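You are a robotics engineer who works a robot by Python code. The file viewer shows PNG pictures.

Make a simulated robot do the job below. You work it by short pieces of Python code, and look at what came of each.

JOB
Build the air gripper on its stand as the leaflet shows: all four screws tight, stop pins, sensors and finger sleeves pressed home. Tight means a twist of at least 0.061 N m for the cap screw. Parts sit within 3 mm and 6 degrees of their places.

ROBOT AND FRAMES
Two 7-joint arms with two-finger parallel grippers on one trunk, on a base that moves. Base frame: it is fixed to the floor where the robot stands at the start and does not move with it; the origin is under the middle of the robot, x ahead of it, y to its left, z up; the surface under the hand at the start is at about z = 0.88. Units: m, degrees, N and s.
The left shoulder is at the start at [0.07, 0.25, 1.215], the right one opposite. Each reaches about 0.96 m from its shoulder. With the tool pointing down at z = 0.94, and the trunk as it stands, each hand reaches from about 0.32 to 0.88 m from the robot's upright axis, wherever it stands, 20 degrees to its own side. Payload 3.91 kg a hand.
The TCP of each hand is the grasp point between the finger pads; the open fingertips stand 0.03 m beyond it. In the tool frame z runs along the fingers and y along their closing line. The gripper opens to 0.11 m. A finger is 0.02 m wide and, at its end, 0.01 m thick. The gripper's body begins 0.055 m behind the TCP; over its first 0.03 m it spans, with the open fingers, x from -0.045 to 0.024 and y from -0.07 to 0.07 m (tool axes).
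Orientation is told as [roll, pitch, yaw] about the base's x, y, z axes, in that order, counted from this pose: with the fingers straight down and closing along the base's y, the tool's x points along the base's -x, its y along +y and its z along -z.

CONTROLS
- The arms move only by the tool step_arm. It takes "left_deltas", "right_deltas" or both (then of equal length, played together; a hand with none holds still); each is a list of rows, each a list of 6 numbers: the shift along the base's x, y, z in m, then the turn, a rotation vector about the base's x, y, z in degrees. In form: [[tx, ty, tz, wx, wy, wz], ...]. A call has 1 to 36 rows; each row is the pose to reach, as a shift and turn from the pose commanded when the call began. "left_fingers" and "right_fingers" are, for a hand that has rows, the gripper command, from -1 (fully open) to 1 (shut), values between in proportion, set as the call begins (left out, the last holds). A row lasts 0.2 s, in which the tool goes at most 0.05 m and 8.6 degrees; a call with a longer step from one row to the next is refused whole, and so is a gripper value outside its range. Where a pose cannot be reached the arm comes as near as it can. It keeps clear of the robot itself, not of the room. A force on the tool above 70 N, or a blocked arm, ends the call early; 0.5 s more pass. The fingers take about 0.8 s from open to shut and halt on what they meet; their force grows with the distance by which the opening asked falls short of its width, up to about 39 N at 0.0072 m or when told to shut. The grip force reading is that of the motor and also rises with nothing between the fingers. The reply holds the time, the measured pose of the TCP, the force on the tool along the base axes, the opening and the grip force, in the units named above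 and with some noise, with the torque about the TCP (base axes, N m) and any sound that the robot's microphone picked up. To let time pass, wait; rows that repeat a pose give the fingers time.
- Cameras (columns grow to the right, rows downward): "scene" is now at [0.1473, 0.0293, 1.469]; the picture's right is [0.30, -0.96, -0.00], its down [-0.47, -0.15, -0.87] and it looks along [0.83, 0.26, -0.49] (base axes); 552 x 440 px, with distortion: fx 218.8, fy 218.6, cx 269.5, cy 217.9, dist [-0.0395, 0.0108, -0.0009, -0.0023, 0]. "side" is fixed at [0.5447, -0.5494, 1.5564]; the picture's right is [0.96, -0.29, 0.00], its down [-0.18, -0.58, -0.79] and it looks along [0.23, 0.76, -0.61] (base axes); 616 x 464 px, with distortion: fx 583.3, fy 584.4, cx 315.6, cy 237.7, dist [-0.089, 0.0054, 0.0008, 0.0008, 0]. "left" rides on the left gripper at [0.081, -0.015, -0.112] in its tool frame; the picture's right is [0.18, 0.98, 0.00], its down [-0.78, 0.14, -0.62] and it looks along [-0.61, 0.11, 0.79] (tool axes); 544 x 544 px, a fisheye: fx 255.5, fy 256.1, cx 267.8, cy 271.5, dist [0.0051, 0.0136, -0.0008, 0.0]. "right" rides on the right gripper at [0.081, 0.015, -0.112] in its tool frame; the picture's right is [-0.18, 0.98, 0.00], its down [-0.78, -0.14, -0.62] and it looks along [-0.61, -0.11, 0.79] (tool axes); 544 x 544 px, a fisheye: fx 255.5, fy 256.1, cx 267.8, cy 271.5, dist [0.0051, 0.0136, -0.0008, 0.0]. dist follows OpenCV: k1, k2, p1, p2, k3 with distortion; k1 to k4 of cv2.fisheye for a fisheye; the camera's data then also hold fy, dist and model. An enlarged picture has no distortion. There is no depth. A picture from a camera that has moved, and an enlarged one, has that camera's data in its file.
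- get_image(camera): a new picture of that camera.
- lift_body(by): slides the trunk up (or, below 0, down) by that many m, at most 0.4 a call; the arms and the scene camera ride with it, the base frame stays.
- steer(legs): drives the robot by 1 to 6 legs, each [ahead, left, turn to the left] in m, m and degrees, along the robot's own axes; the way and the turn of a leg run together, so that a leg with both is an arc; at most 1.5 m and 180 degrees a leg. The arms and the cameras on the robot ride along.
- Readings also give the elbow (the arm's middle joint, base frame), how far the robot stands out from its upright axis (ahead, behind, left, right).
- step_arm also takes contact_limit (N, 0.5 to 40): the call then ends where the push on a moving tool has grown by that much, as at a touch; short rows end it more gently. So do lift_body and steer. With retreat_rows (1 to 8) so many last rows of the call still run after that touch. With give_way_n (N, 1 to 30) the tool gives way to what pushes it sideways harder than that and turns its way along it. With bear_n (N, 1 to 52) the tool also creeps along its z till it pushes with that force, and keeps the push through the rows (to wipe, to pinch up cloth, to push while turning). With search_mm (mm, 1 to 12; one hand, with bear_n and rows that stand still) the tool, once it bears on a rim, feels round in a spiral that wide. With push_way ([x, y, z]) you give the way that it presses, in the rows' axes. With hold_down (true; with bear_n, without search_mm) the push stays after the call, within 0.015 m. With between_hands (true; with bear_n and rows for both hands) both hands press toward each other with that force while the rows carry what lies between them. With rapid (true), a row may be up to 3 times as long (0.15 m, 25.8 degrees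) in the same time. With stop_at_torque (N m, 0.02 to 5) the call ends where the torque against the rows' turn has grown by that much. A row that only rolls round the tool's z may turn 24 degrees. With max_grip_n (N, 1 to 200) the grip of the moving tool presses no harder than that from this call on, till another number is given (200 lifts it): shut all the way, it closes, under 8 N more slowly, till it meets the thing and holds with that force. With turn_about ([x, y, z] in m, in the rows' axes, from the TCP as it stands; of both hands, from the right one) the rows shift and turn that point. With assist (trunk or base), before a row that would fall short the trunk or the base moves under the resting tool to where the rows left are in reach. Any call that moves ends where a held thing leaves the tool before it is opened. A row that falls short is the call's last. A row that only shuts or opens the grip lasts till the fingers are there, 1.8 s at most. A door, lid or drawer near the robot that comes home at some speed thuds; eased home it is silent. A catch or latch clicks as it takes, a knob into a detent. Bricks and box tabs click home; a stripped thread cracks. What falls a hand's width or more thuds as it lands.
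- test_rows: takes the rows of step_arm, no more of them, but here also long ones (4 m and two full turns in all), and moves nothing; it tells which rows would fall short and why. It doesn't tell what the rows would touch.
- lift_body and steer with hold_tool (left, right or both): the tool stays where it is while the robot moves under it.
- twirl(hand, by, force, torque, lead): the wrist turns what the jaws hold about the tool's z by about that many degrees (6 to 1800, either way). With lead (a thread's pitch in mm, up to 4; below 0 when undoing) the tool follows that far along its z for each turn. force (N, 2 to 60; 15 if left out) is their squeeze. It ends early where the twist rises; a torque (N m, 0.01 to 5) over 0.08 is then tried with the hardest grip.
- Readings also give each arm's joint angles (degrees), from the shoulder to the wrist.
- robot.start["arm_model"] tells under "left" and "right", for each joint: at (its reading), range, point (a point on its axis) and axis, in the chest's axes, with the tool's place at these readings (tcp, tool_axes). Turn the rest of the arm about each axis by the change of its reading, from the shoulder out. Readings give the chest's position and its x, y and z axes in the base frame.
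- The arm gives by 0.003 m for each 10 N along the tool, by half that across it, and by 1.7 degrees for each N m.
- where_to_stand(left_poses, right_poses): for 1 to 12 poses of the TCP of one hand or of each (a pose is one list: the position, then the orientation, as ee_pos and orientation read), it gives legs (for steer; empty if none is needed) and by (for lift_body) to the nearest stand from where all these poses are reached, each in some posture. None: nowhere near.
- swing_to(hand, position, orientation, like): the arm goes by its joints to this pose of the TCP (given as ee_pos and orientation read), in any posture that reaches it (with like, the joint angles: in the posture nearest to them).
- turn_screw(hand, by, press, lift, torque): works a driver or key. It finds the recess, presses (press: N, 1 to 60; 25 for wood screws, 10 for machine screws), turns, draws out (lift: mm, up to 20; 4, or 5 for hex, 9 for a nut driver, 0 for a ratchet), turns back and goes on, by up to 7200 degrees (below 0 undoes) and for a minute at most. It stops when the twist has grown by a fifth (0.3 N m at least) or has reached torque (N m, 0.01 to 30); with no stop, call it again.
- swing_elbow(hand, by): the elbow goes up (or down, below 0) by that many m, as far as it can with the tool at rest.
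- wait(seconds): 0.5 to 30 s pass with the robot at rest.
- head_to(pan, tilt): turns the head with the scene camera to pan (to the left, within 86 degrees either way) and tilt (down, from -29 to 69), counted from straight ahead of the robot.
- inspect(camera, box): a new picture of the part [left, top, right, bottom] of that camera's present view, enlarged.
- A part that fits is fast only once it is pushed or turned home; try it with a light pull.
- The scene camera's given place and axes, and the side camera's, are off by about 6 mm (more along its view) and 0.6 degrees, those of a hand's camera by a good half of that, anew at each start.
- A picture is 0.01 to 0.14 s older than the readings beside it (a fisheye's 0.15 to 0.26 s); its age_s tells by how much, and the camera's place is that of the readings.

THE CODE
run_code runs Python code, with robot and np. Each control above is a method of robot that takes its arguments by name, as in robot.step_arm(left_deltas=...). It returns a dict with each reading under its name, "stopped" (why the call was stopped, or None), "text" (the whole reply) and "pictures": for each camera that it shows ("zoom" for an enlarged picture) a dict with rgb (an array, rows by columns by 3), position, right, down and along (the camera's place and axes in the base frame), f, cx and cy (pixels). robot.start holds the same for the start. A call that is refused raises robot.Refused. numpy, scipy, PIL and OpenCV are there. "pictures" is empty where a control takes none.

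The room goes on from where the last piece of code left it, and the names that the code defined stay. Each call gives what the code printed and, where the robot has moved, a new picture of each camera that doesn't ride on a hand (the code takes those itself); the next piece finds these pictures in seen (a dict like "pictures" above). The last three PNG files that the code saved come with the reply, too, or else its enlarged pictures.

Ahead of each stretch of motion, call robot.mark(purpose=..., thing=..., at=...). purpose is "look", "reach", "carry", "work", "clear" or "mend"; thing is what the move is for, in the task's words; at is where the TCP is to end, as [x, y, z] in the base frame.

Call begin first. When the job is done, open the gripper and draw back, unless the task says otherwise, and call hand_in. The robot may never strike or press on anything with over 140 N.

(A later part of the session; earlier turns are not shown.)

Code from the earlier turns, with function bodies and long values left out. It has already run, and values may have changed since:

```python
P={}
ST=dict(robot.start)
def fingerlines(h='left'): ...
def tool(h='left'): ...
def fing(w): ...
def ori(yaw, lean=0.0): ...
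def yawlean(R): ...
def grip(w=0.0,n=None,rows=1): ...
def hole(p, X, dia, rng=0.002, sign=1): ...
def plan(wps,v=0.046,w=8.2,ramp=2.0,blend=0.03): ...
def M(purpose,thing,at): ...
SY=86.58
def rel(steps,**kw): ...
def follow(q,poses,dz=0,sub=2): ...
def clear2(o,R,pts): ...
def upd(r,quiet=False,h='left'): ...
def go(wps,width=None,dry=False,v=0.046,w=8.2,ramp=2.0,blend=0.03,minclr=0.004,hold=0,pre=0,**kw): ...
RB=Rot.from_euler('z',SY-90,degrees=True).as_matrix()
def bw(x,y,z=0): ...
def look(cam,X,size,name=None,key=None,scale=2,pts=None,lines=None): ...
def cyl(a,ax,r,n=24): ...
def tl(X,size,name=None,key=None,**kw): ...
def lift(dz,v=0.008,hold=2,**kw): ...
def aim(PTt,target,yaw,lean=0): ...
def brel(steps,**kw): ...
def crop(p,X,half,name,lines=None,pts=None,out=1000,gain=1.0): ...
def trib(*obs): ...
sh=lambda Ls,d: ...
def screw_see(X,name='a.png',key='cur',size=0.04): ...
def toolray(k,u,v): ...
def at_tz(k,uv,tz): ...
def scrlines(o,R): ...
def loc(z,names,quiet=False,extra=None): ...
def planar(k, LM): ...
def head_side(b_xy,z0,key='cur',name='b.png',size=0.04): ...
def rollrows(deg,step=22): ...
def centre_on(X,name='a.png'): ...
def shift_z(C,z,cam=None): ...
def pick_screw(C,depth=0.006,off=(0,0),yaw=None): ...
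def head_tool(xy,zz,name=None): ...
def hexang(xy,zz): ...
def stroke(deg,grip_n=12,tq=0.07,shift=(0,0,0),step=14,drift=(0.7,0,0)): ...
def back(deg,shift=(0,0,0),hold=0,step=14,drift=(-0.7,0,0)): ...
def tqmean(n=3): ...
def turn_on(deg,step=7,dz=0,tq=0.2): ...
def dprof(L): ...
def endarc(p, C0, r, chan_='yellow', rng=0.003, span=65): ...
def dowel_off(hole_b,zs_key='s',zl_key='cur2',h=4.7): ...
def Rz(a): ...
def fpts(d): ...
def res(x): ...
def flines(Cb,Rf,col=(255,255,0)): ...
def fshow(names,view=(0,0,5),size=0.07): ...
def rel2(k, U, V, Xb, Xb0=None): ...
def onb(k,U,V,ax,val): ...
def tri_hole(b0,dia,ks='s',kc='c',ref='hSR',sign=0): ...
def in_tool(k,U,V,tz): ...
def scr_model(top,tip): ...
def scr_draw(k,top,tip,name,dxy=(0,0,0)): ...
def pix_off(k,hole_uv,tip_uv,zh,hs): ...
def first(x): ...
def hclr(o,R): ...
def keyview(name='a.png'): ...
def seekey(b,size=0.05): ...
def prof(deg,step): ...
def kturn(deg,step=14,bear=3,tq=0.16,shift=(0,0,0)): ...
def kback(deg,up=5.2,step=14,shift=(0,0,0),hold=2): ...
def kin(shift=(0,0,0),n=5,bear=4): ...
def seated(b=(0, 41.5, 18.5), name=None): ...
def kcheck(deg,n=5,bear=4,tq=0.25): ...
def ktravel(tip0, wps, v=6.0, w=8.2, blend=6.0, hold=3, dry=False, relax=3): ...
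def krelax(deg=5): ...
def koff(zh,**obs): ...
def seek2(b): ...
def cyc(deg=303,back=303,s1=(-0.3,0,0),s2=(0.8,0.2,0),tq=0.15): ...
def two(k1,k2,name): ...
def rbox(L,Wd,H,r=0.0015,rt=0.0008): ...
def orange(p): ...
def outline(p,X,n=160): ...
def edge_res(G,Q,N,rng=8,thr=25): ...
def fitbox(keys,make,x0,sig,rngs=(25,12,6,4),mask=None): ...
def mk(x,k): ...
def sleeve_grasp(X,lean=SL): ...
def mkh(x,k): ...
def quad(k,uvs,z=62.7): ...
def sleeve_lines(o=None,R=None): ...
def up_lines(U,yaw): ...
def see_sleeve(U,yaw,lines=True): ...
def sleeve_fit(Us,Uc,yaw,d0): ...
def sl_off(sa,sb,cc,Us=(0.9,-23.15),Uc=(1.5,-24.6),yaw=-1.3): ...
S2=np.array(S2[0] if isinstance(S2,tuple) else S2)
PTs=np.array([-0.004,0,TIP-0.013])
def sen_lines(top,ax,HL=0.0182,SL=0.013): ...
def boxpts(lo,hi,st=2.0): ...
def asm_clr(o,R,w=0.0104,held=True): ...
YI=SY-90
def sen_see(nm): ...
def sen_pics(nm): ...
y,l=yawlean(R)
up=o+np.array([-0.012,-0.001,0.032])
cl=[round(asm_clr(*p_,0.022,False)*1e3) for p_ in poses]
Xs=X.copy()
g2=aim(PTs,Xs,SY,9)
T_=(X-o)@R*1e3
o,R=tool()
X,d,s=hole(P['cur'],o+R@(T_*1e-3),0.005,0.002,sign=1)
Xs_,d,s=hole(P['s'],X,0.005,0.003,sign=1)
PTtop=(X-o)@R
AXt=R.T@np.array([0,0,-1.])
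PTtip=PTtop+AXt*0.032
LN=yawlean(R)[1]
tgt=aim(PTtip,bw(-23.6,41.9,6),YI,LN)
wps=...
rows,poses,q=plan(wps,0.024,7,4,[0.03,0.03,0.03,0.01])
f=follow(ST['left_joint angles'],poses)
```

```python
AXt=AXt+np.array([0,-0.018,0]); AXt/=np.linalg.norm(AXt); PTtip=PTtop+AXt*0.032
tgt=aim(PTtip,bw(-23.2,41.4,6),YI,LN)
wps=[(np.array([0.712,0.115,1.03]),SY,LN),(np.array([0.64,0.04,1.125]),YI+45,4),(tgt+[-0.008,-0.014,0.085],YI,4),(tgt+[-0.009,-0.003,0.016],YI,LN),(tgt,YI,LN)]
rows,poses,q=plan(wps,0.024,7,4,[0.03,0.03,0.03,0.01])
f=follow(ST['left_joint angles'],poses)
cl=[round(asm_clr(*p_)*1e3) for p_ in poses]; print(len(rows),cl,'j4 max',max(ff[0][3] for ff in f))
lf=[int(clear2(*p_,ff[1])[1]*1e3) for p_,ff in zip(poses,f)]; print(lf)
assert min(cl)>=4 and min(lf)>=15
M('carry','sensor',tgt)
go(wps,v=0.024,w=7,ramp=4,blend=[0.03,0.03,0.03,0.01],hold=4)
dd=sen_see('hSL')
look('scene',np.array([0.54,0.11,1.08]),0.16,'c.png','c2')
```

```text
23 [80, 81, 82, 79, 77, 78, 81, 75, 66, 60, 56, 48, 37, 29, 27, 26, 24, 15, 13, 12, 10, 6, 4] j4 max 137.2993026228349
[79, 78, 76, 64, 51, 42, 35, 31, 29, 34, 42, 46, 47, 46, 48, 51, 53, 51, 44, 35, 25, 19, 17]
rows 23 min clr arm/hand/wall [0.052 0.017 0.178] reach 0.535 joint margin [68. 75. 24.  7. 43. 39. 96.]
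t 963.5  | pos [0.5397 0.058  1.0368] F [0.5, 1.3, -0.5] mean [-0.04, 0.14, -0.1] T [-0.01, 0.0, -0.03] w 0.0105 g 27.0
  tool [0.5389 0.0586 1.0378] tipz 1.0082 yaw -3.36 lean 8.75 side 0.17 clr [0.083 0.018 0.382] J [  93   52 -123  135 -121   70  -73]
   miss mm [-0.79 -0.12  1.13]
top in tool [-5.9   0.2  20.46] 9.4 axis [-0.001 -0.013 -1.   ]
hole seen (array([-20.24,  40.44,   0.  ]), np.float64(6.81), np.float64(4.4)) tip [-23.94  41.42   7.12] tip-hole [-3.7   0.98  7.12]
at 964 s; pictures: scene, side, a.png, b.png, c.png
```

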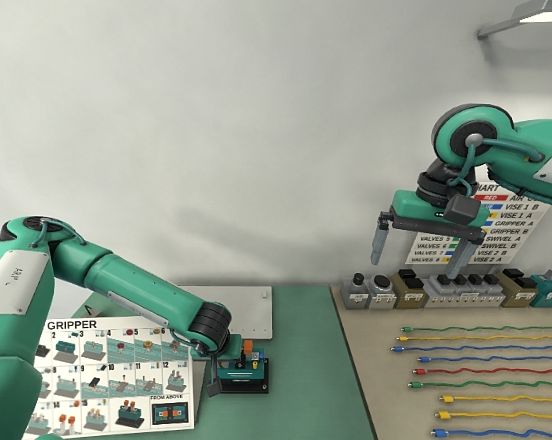

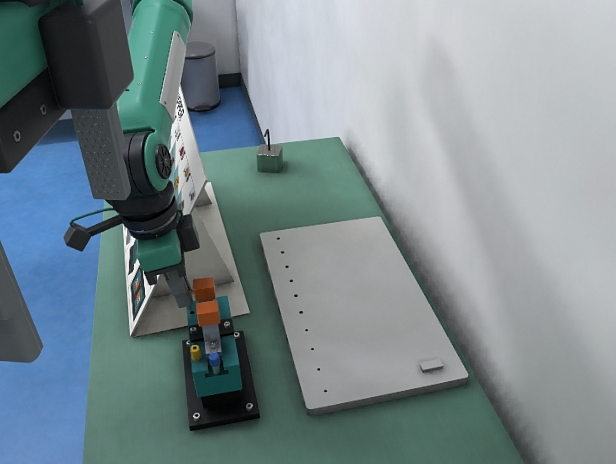

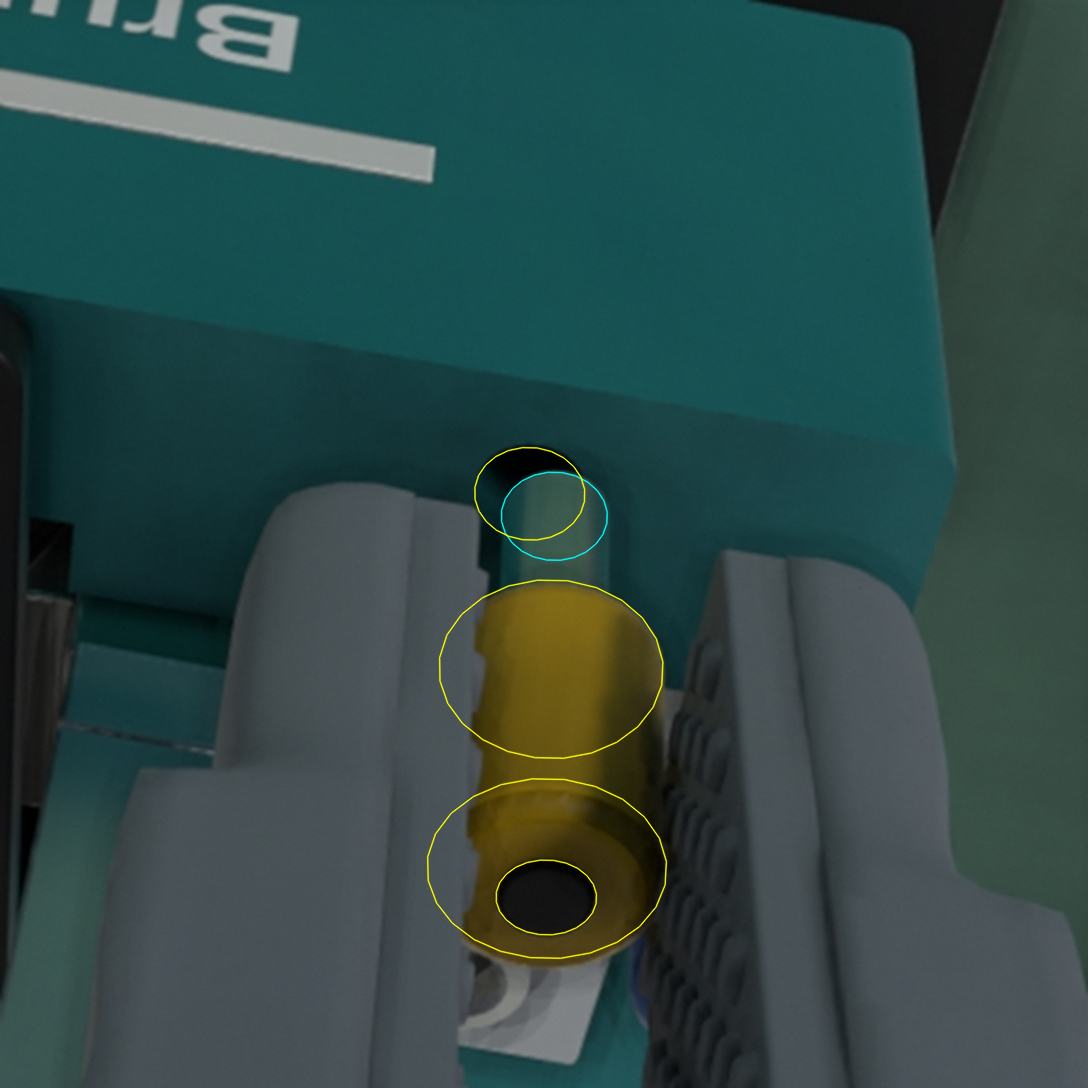

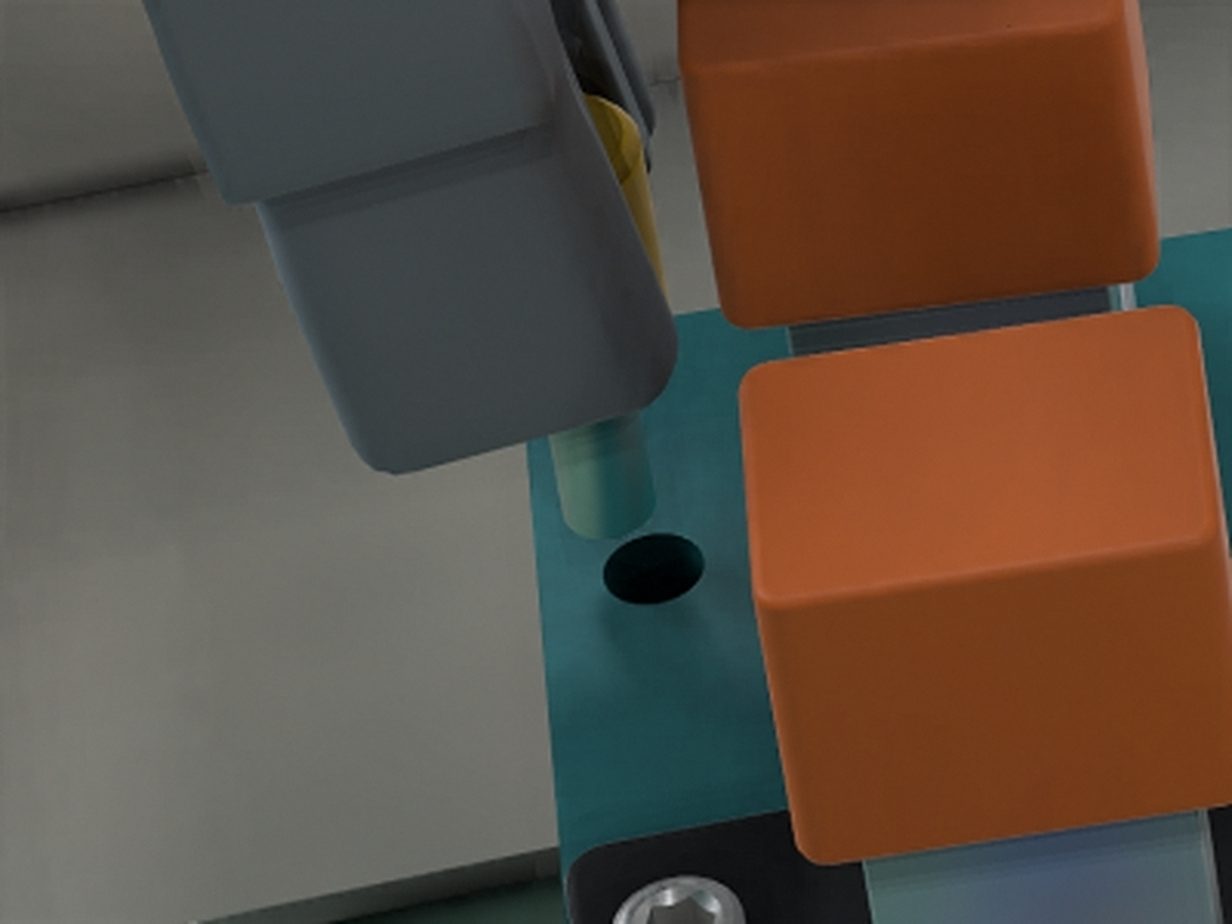

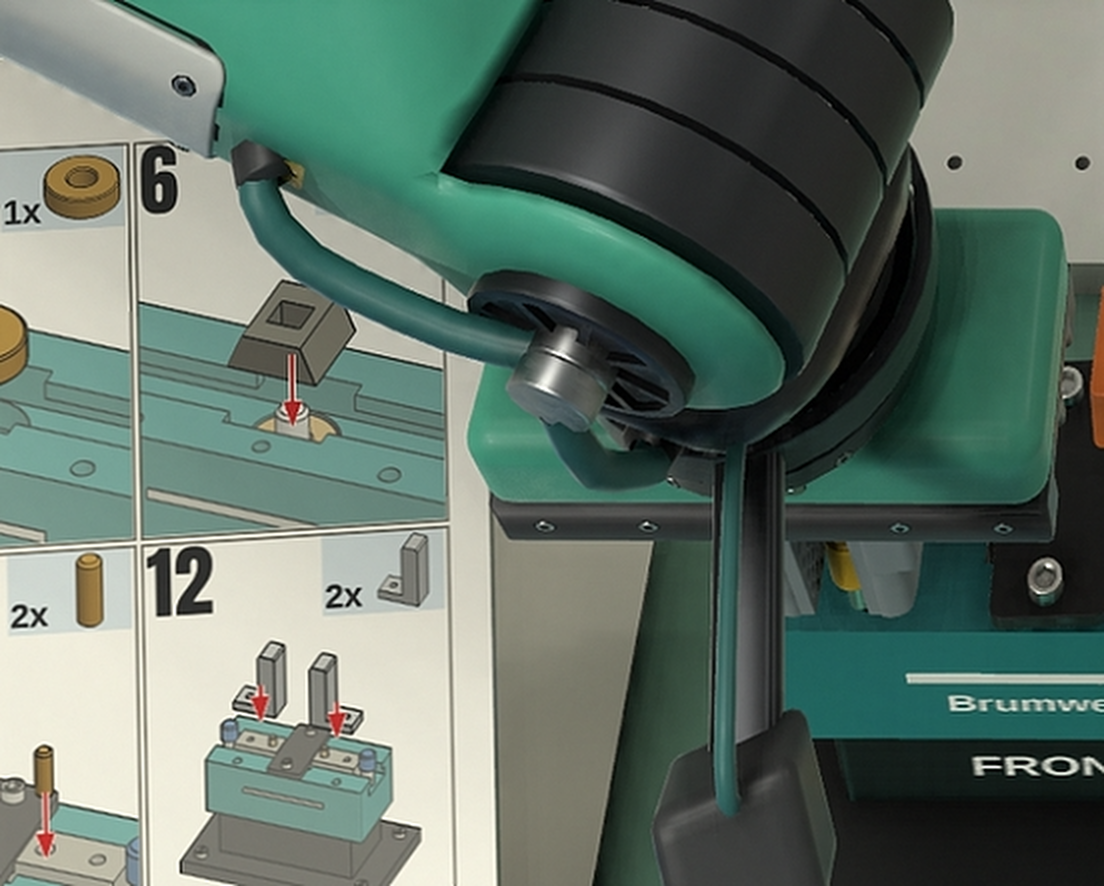

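```python
x=koff(0,cur=((530,494),(555,516)),s=((654,568),(609,509)))
M('carry','sensor',tool()[0]+RB@np.array([-x[0],-x[1],-x[2]+2])*1e-3)
d=np.array([-x[0],-x[1],-(x[2]-2.0)])
brel([d*[0.6,0.6,0.3],d*[1,1,0.7],d,d,d,d])
dd=sen_see('hSL')
```

```text
tip - socket [-2.18  1.19  4.81] res [-0.05 -0.04  0.05  0.04]
t 964.8  | pos [0.5405 0.0574 1.0349] F [-0.4, 0.3, 0.0] mean [-0.06, -0.08, -0.08] T [0.0, 0.02, 0.01] w 0.0105 g 27.5
  tool [0.5415 0.0574 1.0336] tipz 1.0040 yaw -3.30 lean 8.79 side 0.23 clr [0.079 0.017 0.38 ] J [  92   52 -123  134 -121   69  -73]
top in tool [-5.81  0.12 20.44] 9.7 axis [-0.001 -0.012 -1.   ]
hole seen (array([-21.14,  40.61,   0.  ]), np.float64(6.22), np.float64(4.8)) tip [-21.37  40.36   2.91] tip-hole [-0.23 -0.25  2.91]
at 965 s; pictures: scene, side, a.png, b.png, c.png
```

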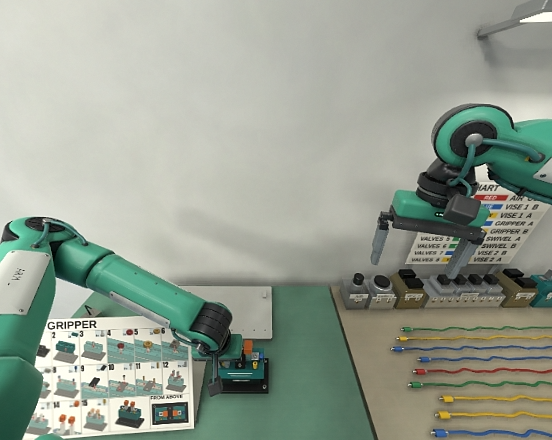

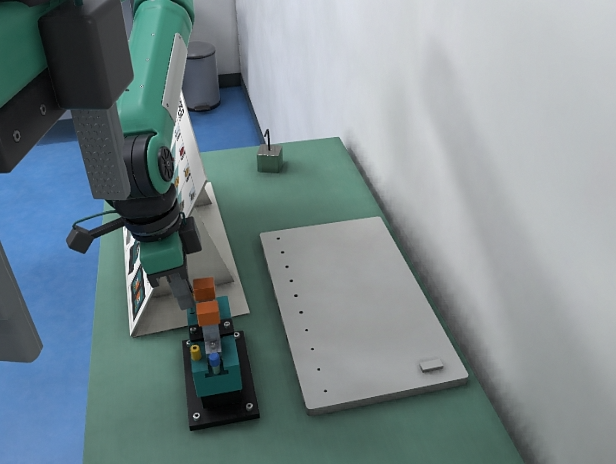

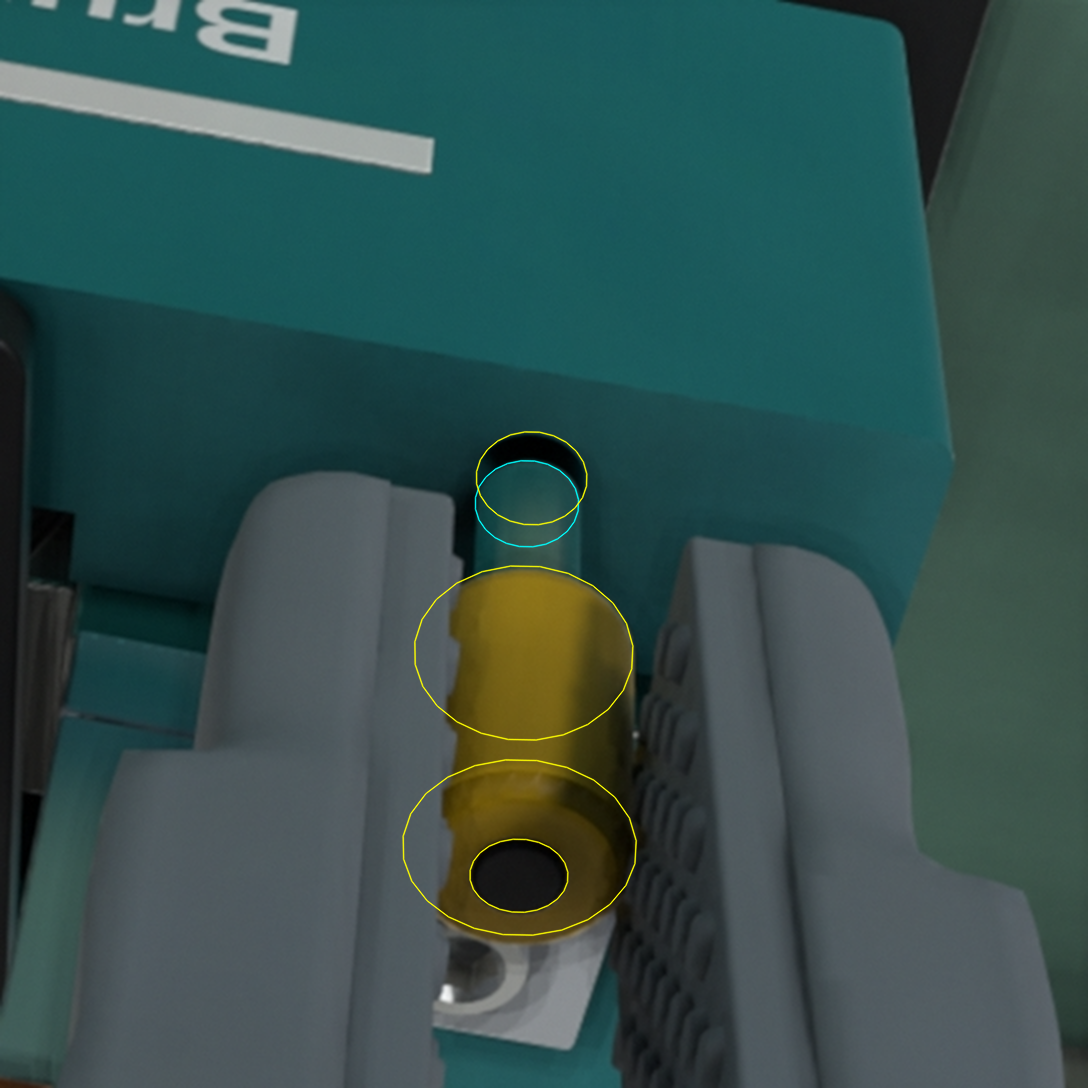

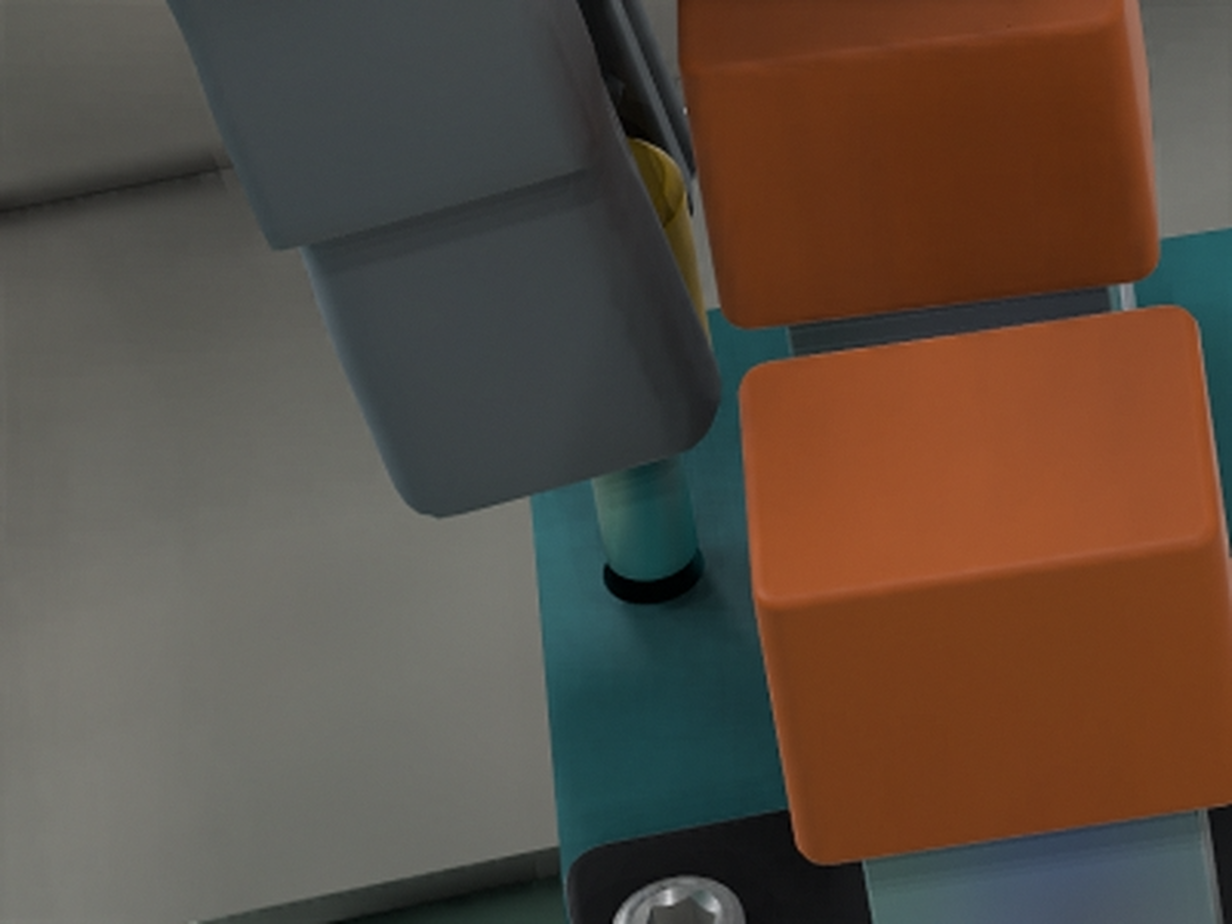

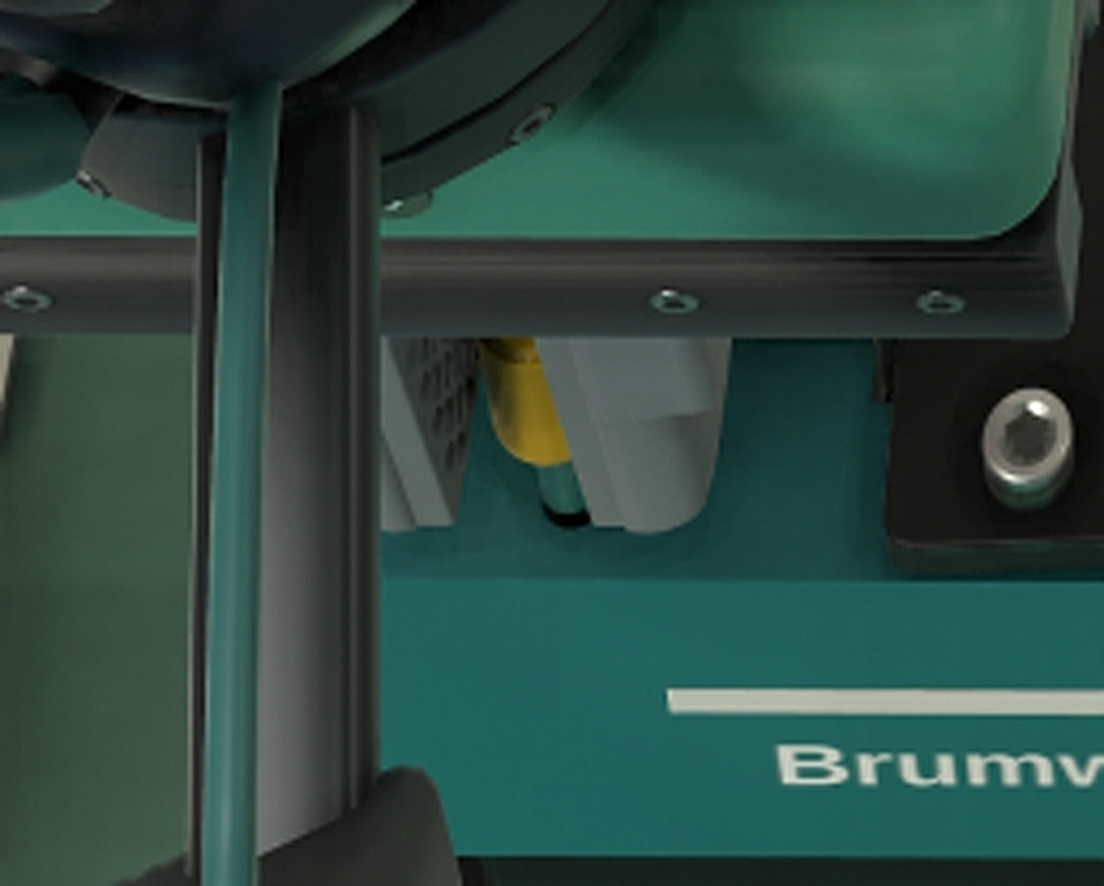

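```python
x=koff(0,cur=((532,479),(528,503)),s=((654,568),(651,548)))
z0=np.array(ST['left_ee_pos'])
M('work','sensor',tool()[0]+[0,0,-(x[2]+14)*1e-3])
r=brel([[-x[0],-x[1],0]]*7,bear_n=3,push_way=[0,0,-1])
print('sank',((np.array(ST['left_ee_pos'])-z0)*1e3).round(1))
sen_pics('hSL')
```

```text
tip - socket [ 0.14 -0.22  2.1 ] res [-0.09 -0.07  0.09  0.07]
t 966.4  | pos [0.5423 0.0587 1.0272] F [-0.6, -0.5, 0.8] mean [-0.35, -0.02, -0.05] T [0.0, 0.03, -0.03] w 0.0105 g 27.7
  tool [0.5418 0.0594 1.0264] tipz 0.9968 yaw -3.40 lean 8.68 side 0.15 clr [0.073 0.013 0.379] J [  92   51 -123  134 -122   69  -73]
sank [ 1.8  1.3 -7.7]
top in tool [-5.87  0.15 20.45] 9.8 top in body [-21.16  42.76  27.68]
at 966 s; pictures: scene, side, a.png, b.png
```

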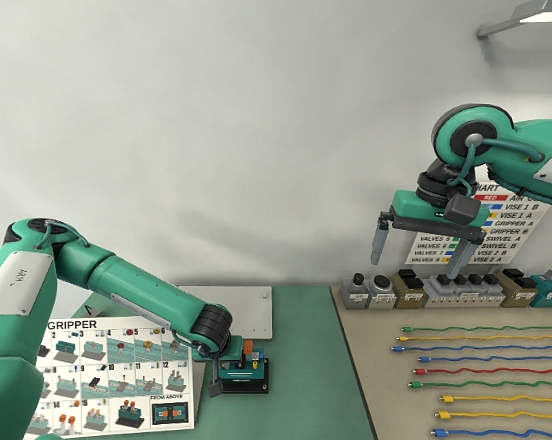

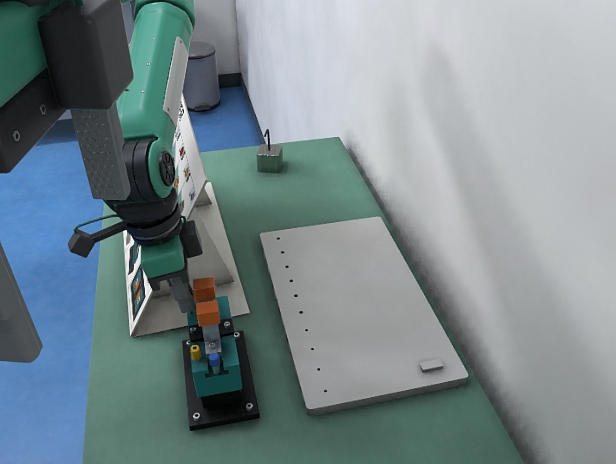

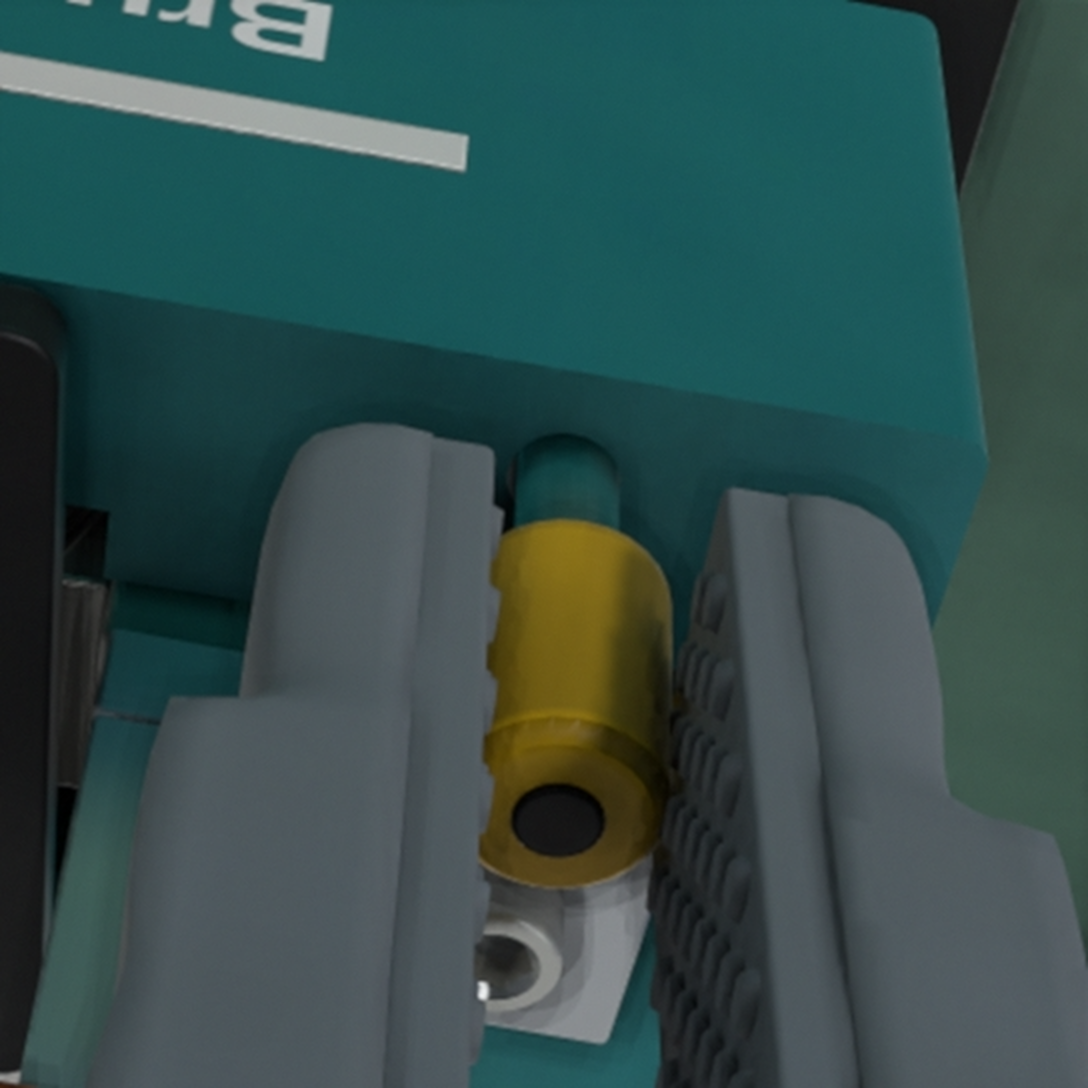

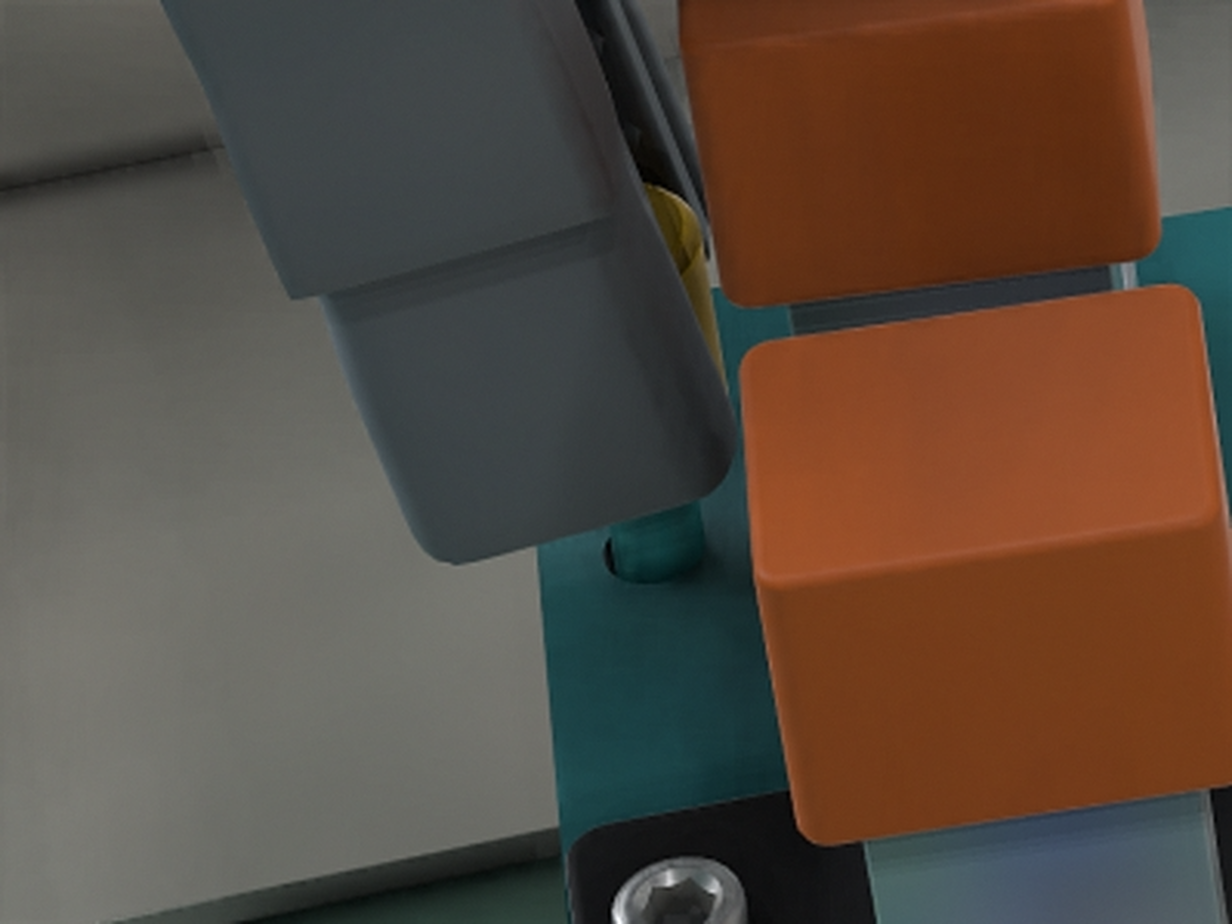

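```python
z1=np.array(ST['left_ee_pos'])
M('work','sensor',tool()[0]+[0,0,-0.0085])
r=brel([[-0.3,-0.3,-zz] for zz in (1.5,3.5,5.5,7,8,9,10,11,12,13,14,15)],contact_limit=11)
print('sank',((np.array(ST['left_ee_pos'])-z1)*1e3).round(1))
sen_pics('hSL')
```

```text
t 969.2 STOP stopped in row 11 (left hand): the force on the tool changed by as much as was asked; the commanded pose now l | pos [0.5404 0.0577 1.0189] F [-1.0, -0.4, -0.9] mean None T [0.0, 0.01, 0.0] w 0.0105 g 27.0
   > heard: snap
  tool [0.5395 0.0569 1.0177] tipz 0.9880 yaw -3.31 lean 8.94 side 0.16 clr [0.069 0.015 0.382] J [  90   51 -124  133 -124   69  -72]
sank [-1.9 -1.  -8.3]
top in tool [-5.95  0.14 20.46] 9.7 top in body [-23.1   40.1   18.96]
at 969 s; pictures: scene, side, a.png, b.png
```

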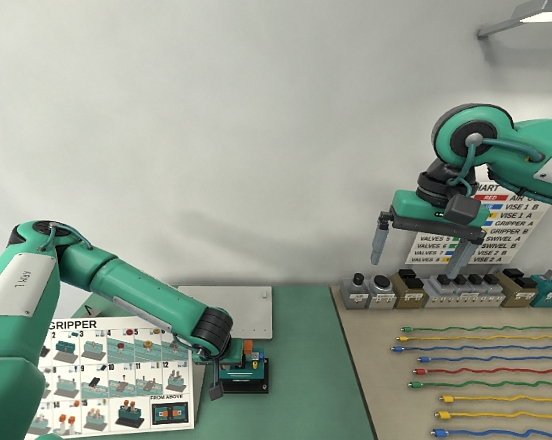

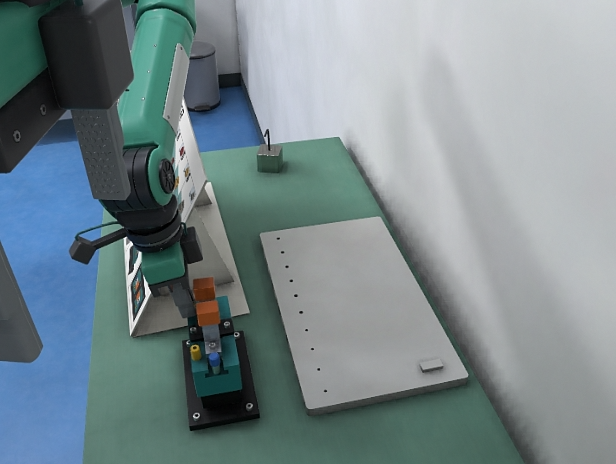

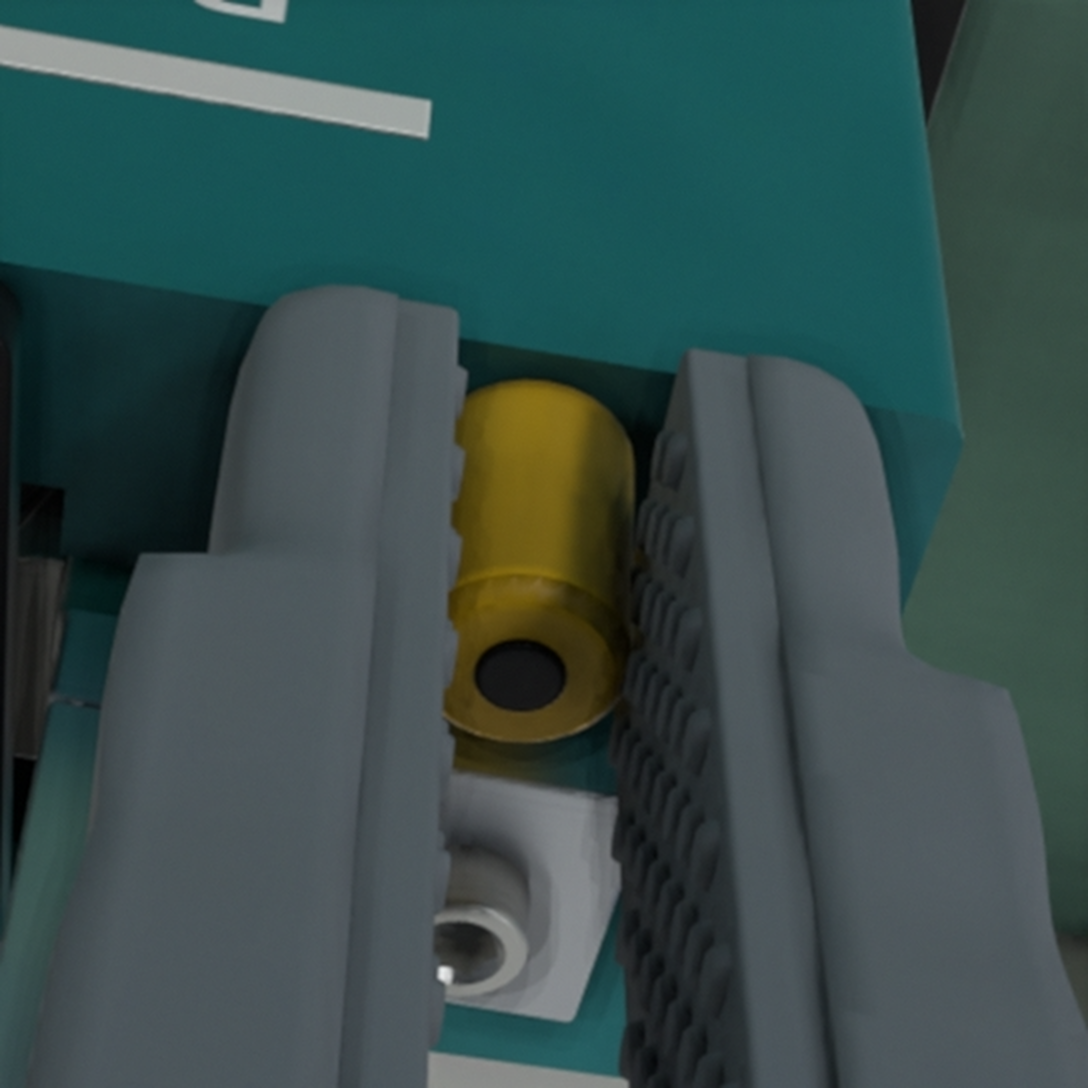

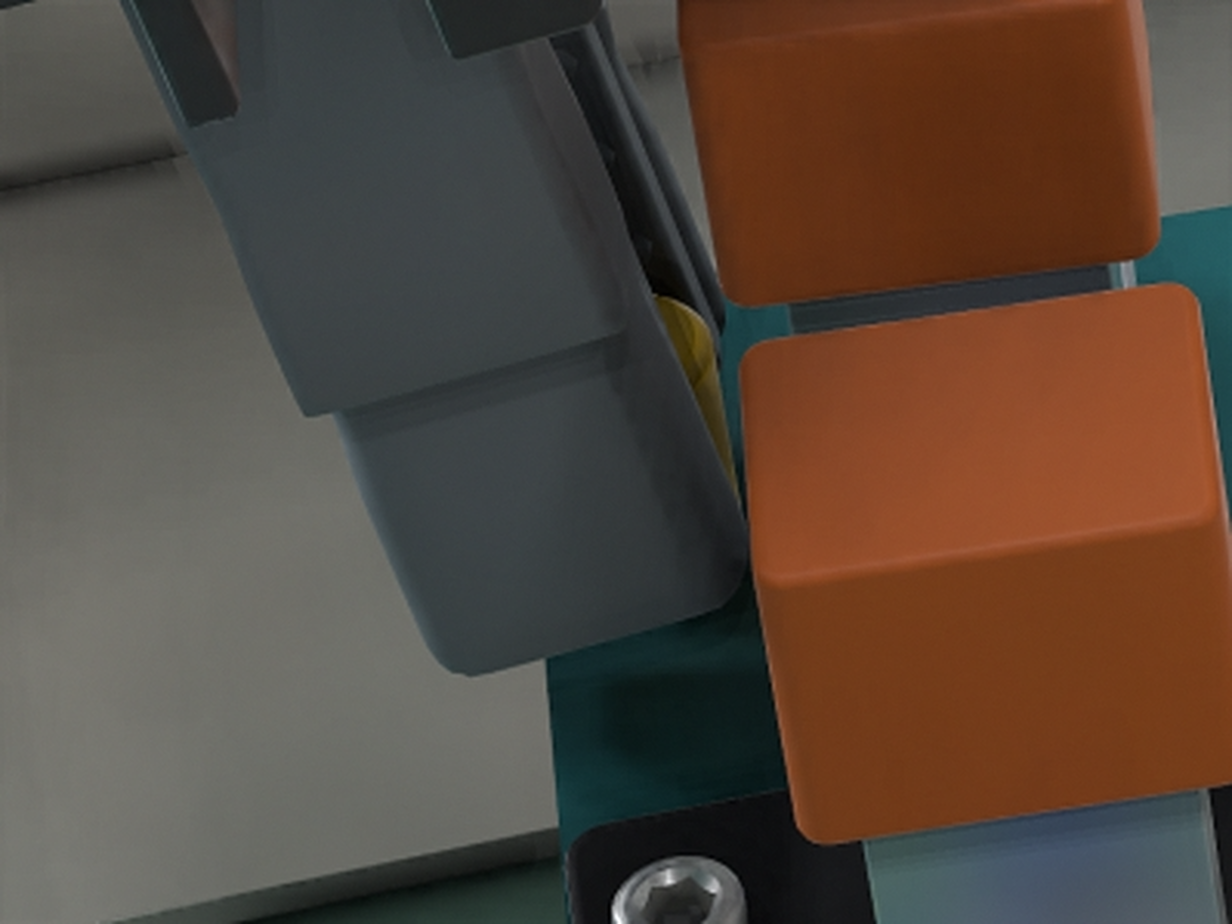

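```python
z1=np.array(ST['left_ee_pos'])
M('work','sensor',tool()[0])
r=rel([[0,0,0]]*6,bear_n=1.4,push_way=[0,0,1])
print('rose',((np.array(ST['left_ee_pos'])-z1)*1e3).round(1))
sen_pics('hSL')
```

```text
t 970.6  | pos [0.5403 0.0577 1.0189] F [3.2, -0.8, -1.1] mean [1.91, -0.52, -1.93] T [-0.03, -0.07, 0.03] w 0.0105 g 27.6
  tool [0.5395 0.057  1.0176] tipz 0.9880 yaw -3.28 lean 9.05 side 0.14 clr [0.069 0.015 0.382] J [  90   51 -124  133 -124   69  -72]
rose [-0.1  0.   0. ]
top in tool [-5.95  0.14 20.46] 9.7 top in body [-23.08  40.19  18.96]
at 971 s; pictures: scene, side, a.png, b.png
```

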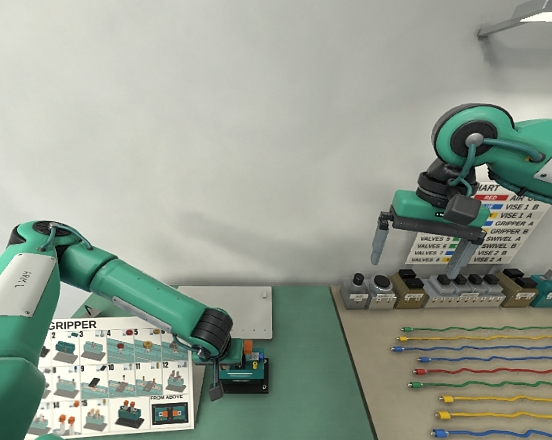

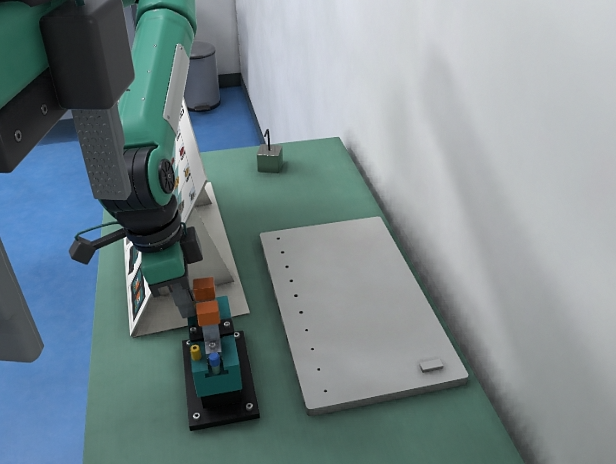

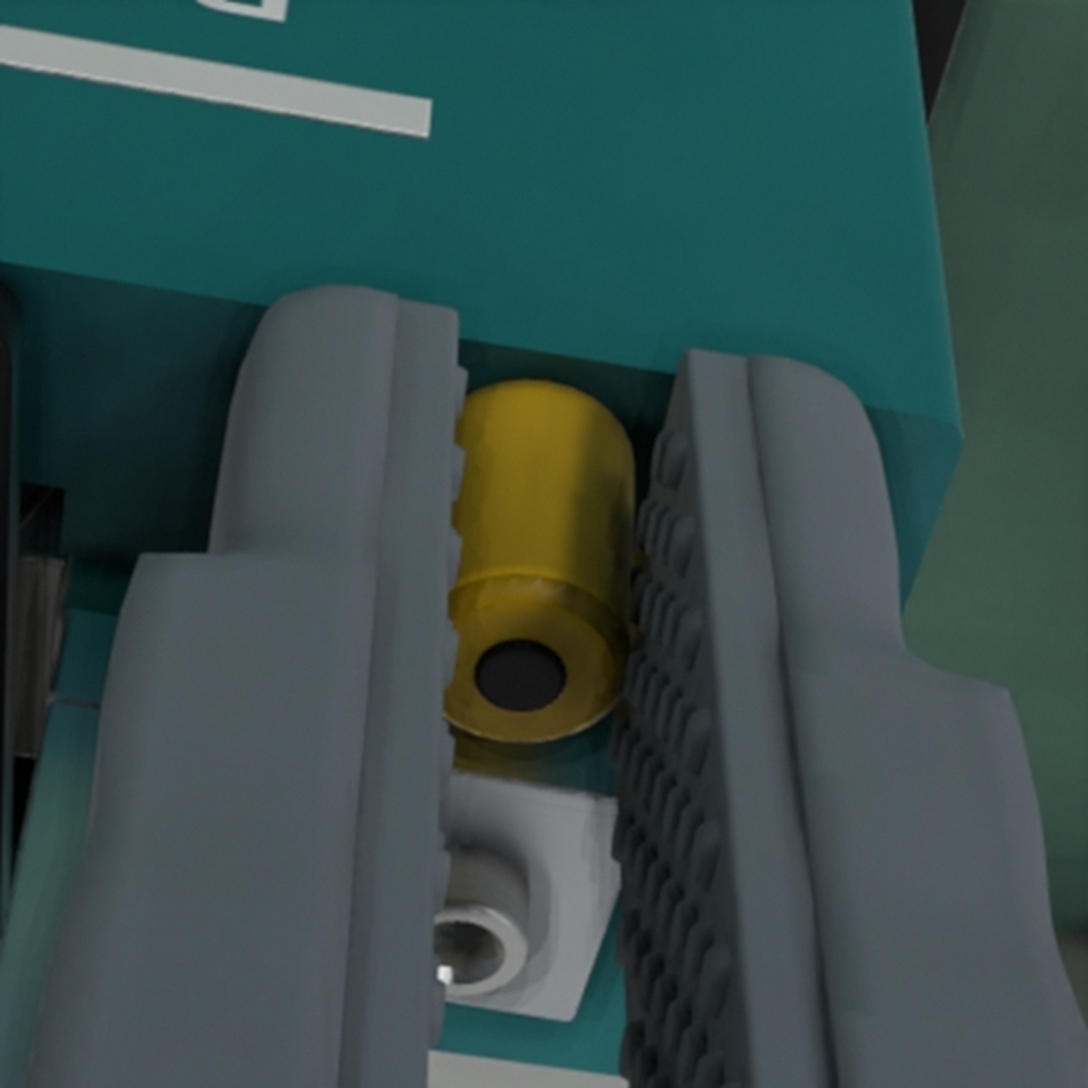

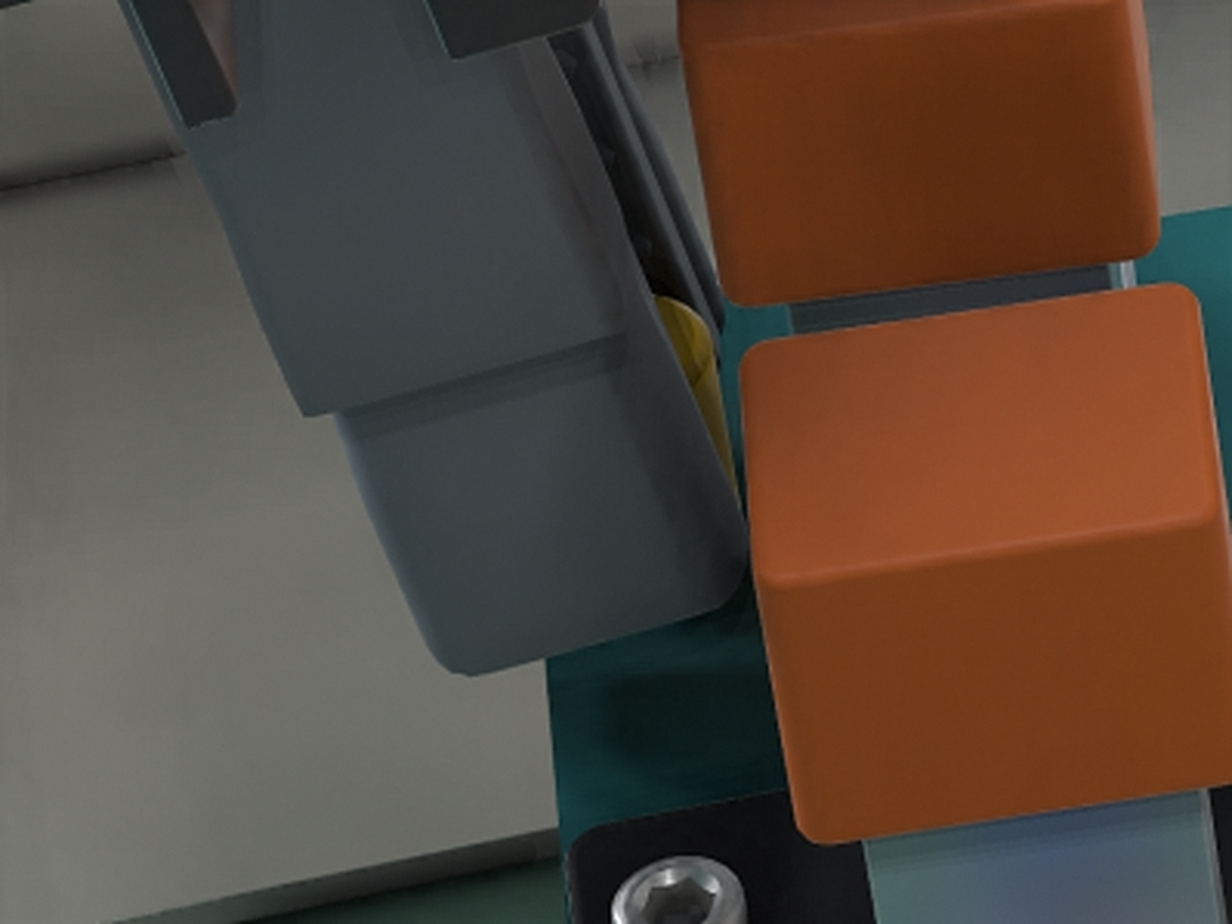

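```python
o,R=tool(); y,l=yawlean(R)
up=o+np.array([-0.011,-0.002,0.032]); up2=o+np.array([-0.009,-0.016,0.095]); end=np.array([0.61,0.005,1.19])
M('clear','sensor',end)
upd(robot.step_arm(left_deltas=[[0,0,-0.0004,0,0,0]]*2,left_fingers=fing(0.022),max_grip_n=200))
wps=[(up,y,l),(up2,y,5)]
rows,poses,q=plan(wps,0.026,8,2,[0.015]); f=follow(ST['left_joint angles'],poses)
cl=[round(asm_clr(*p_,0.022,False)*1e3) for p_ in poses]; lf=[int(clear2(*p_,ff[1])[1]*1e3) for p_,ff in zip(poses,f)]; print(cl,lf)
assert min(cl)>=3 and min(lf)>=12
go(wps,v=0.026,w=8,ramp=2,blend=[0.015])
go([(end,y,0)],width=0.11,v=0.03,ramp=2,hold=2)
look('scene',bw(-5,0,10),0.16,'a.png','cF')
look('side',bw(0,0,15),0.16,'b.png','sF')
look('left',bw(0,0,15),0.16,'c.png','lF')
```

```text
t 971.4  | pos [0.5396 0.0578 1.0189] F [-0.1, 0.3, -0.6] mean None T [0.02, -0.03, 0.0] w 0.0218 g 0.0
[5, 12, 14, 18, 32, 38] [15, 25, 39, 51, 57, 59]
rows 6 min clr arm/hand/wall [0.073 0.016 0.383] reach 0.34 joint margin [69. 74. 24.  7. 41. 41. 96.]
t 973.0  | pos [0.5295 0.0421 1.1138] F [0.0, -0.2, -0.4] mean None T [0.04, 0.02, 0.01] w 0.0218 g 0.0
  tool [0.5296 0.0423 1.113 ] tipz 1.0831 yaw -3.42 lean 5.01 side -0.08 clr [0.145 0.059 0.386] J [ 101   52 -116  137 -104   74  -76]
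rows 6 min clr arm/hand/wall [0.147 0.061 0.298] reach 0.415 joint margin [62. 71. 31.  8. 62. 36. 79.]
t 974.7  | pos [0.6112 0.0059 1.1901] F [-0.8, -1.0, -0.4] mean [-0.02, -0.01, 0.59] T [-0.01, 0.02, -0.02] w 0.1098 g 0.0
  tool [0.6106 0.0056 1.1893] tipz 1.1593 yaw -3.27 lean -0.29 side -0.14 clr [0.206 0.093 0.297] J [ 107   48 -109  121  -84   79  -93]
   miss mm [ 0.55  0.55 -0.72]
at 975 s; pictures: scene, side, a.png, b.png, c.png
```

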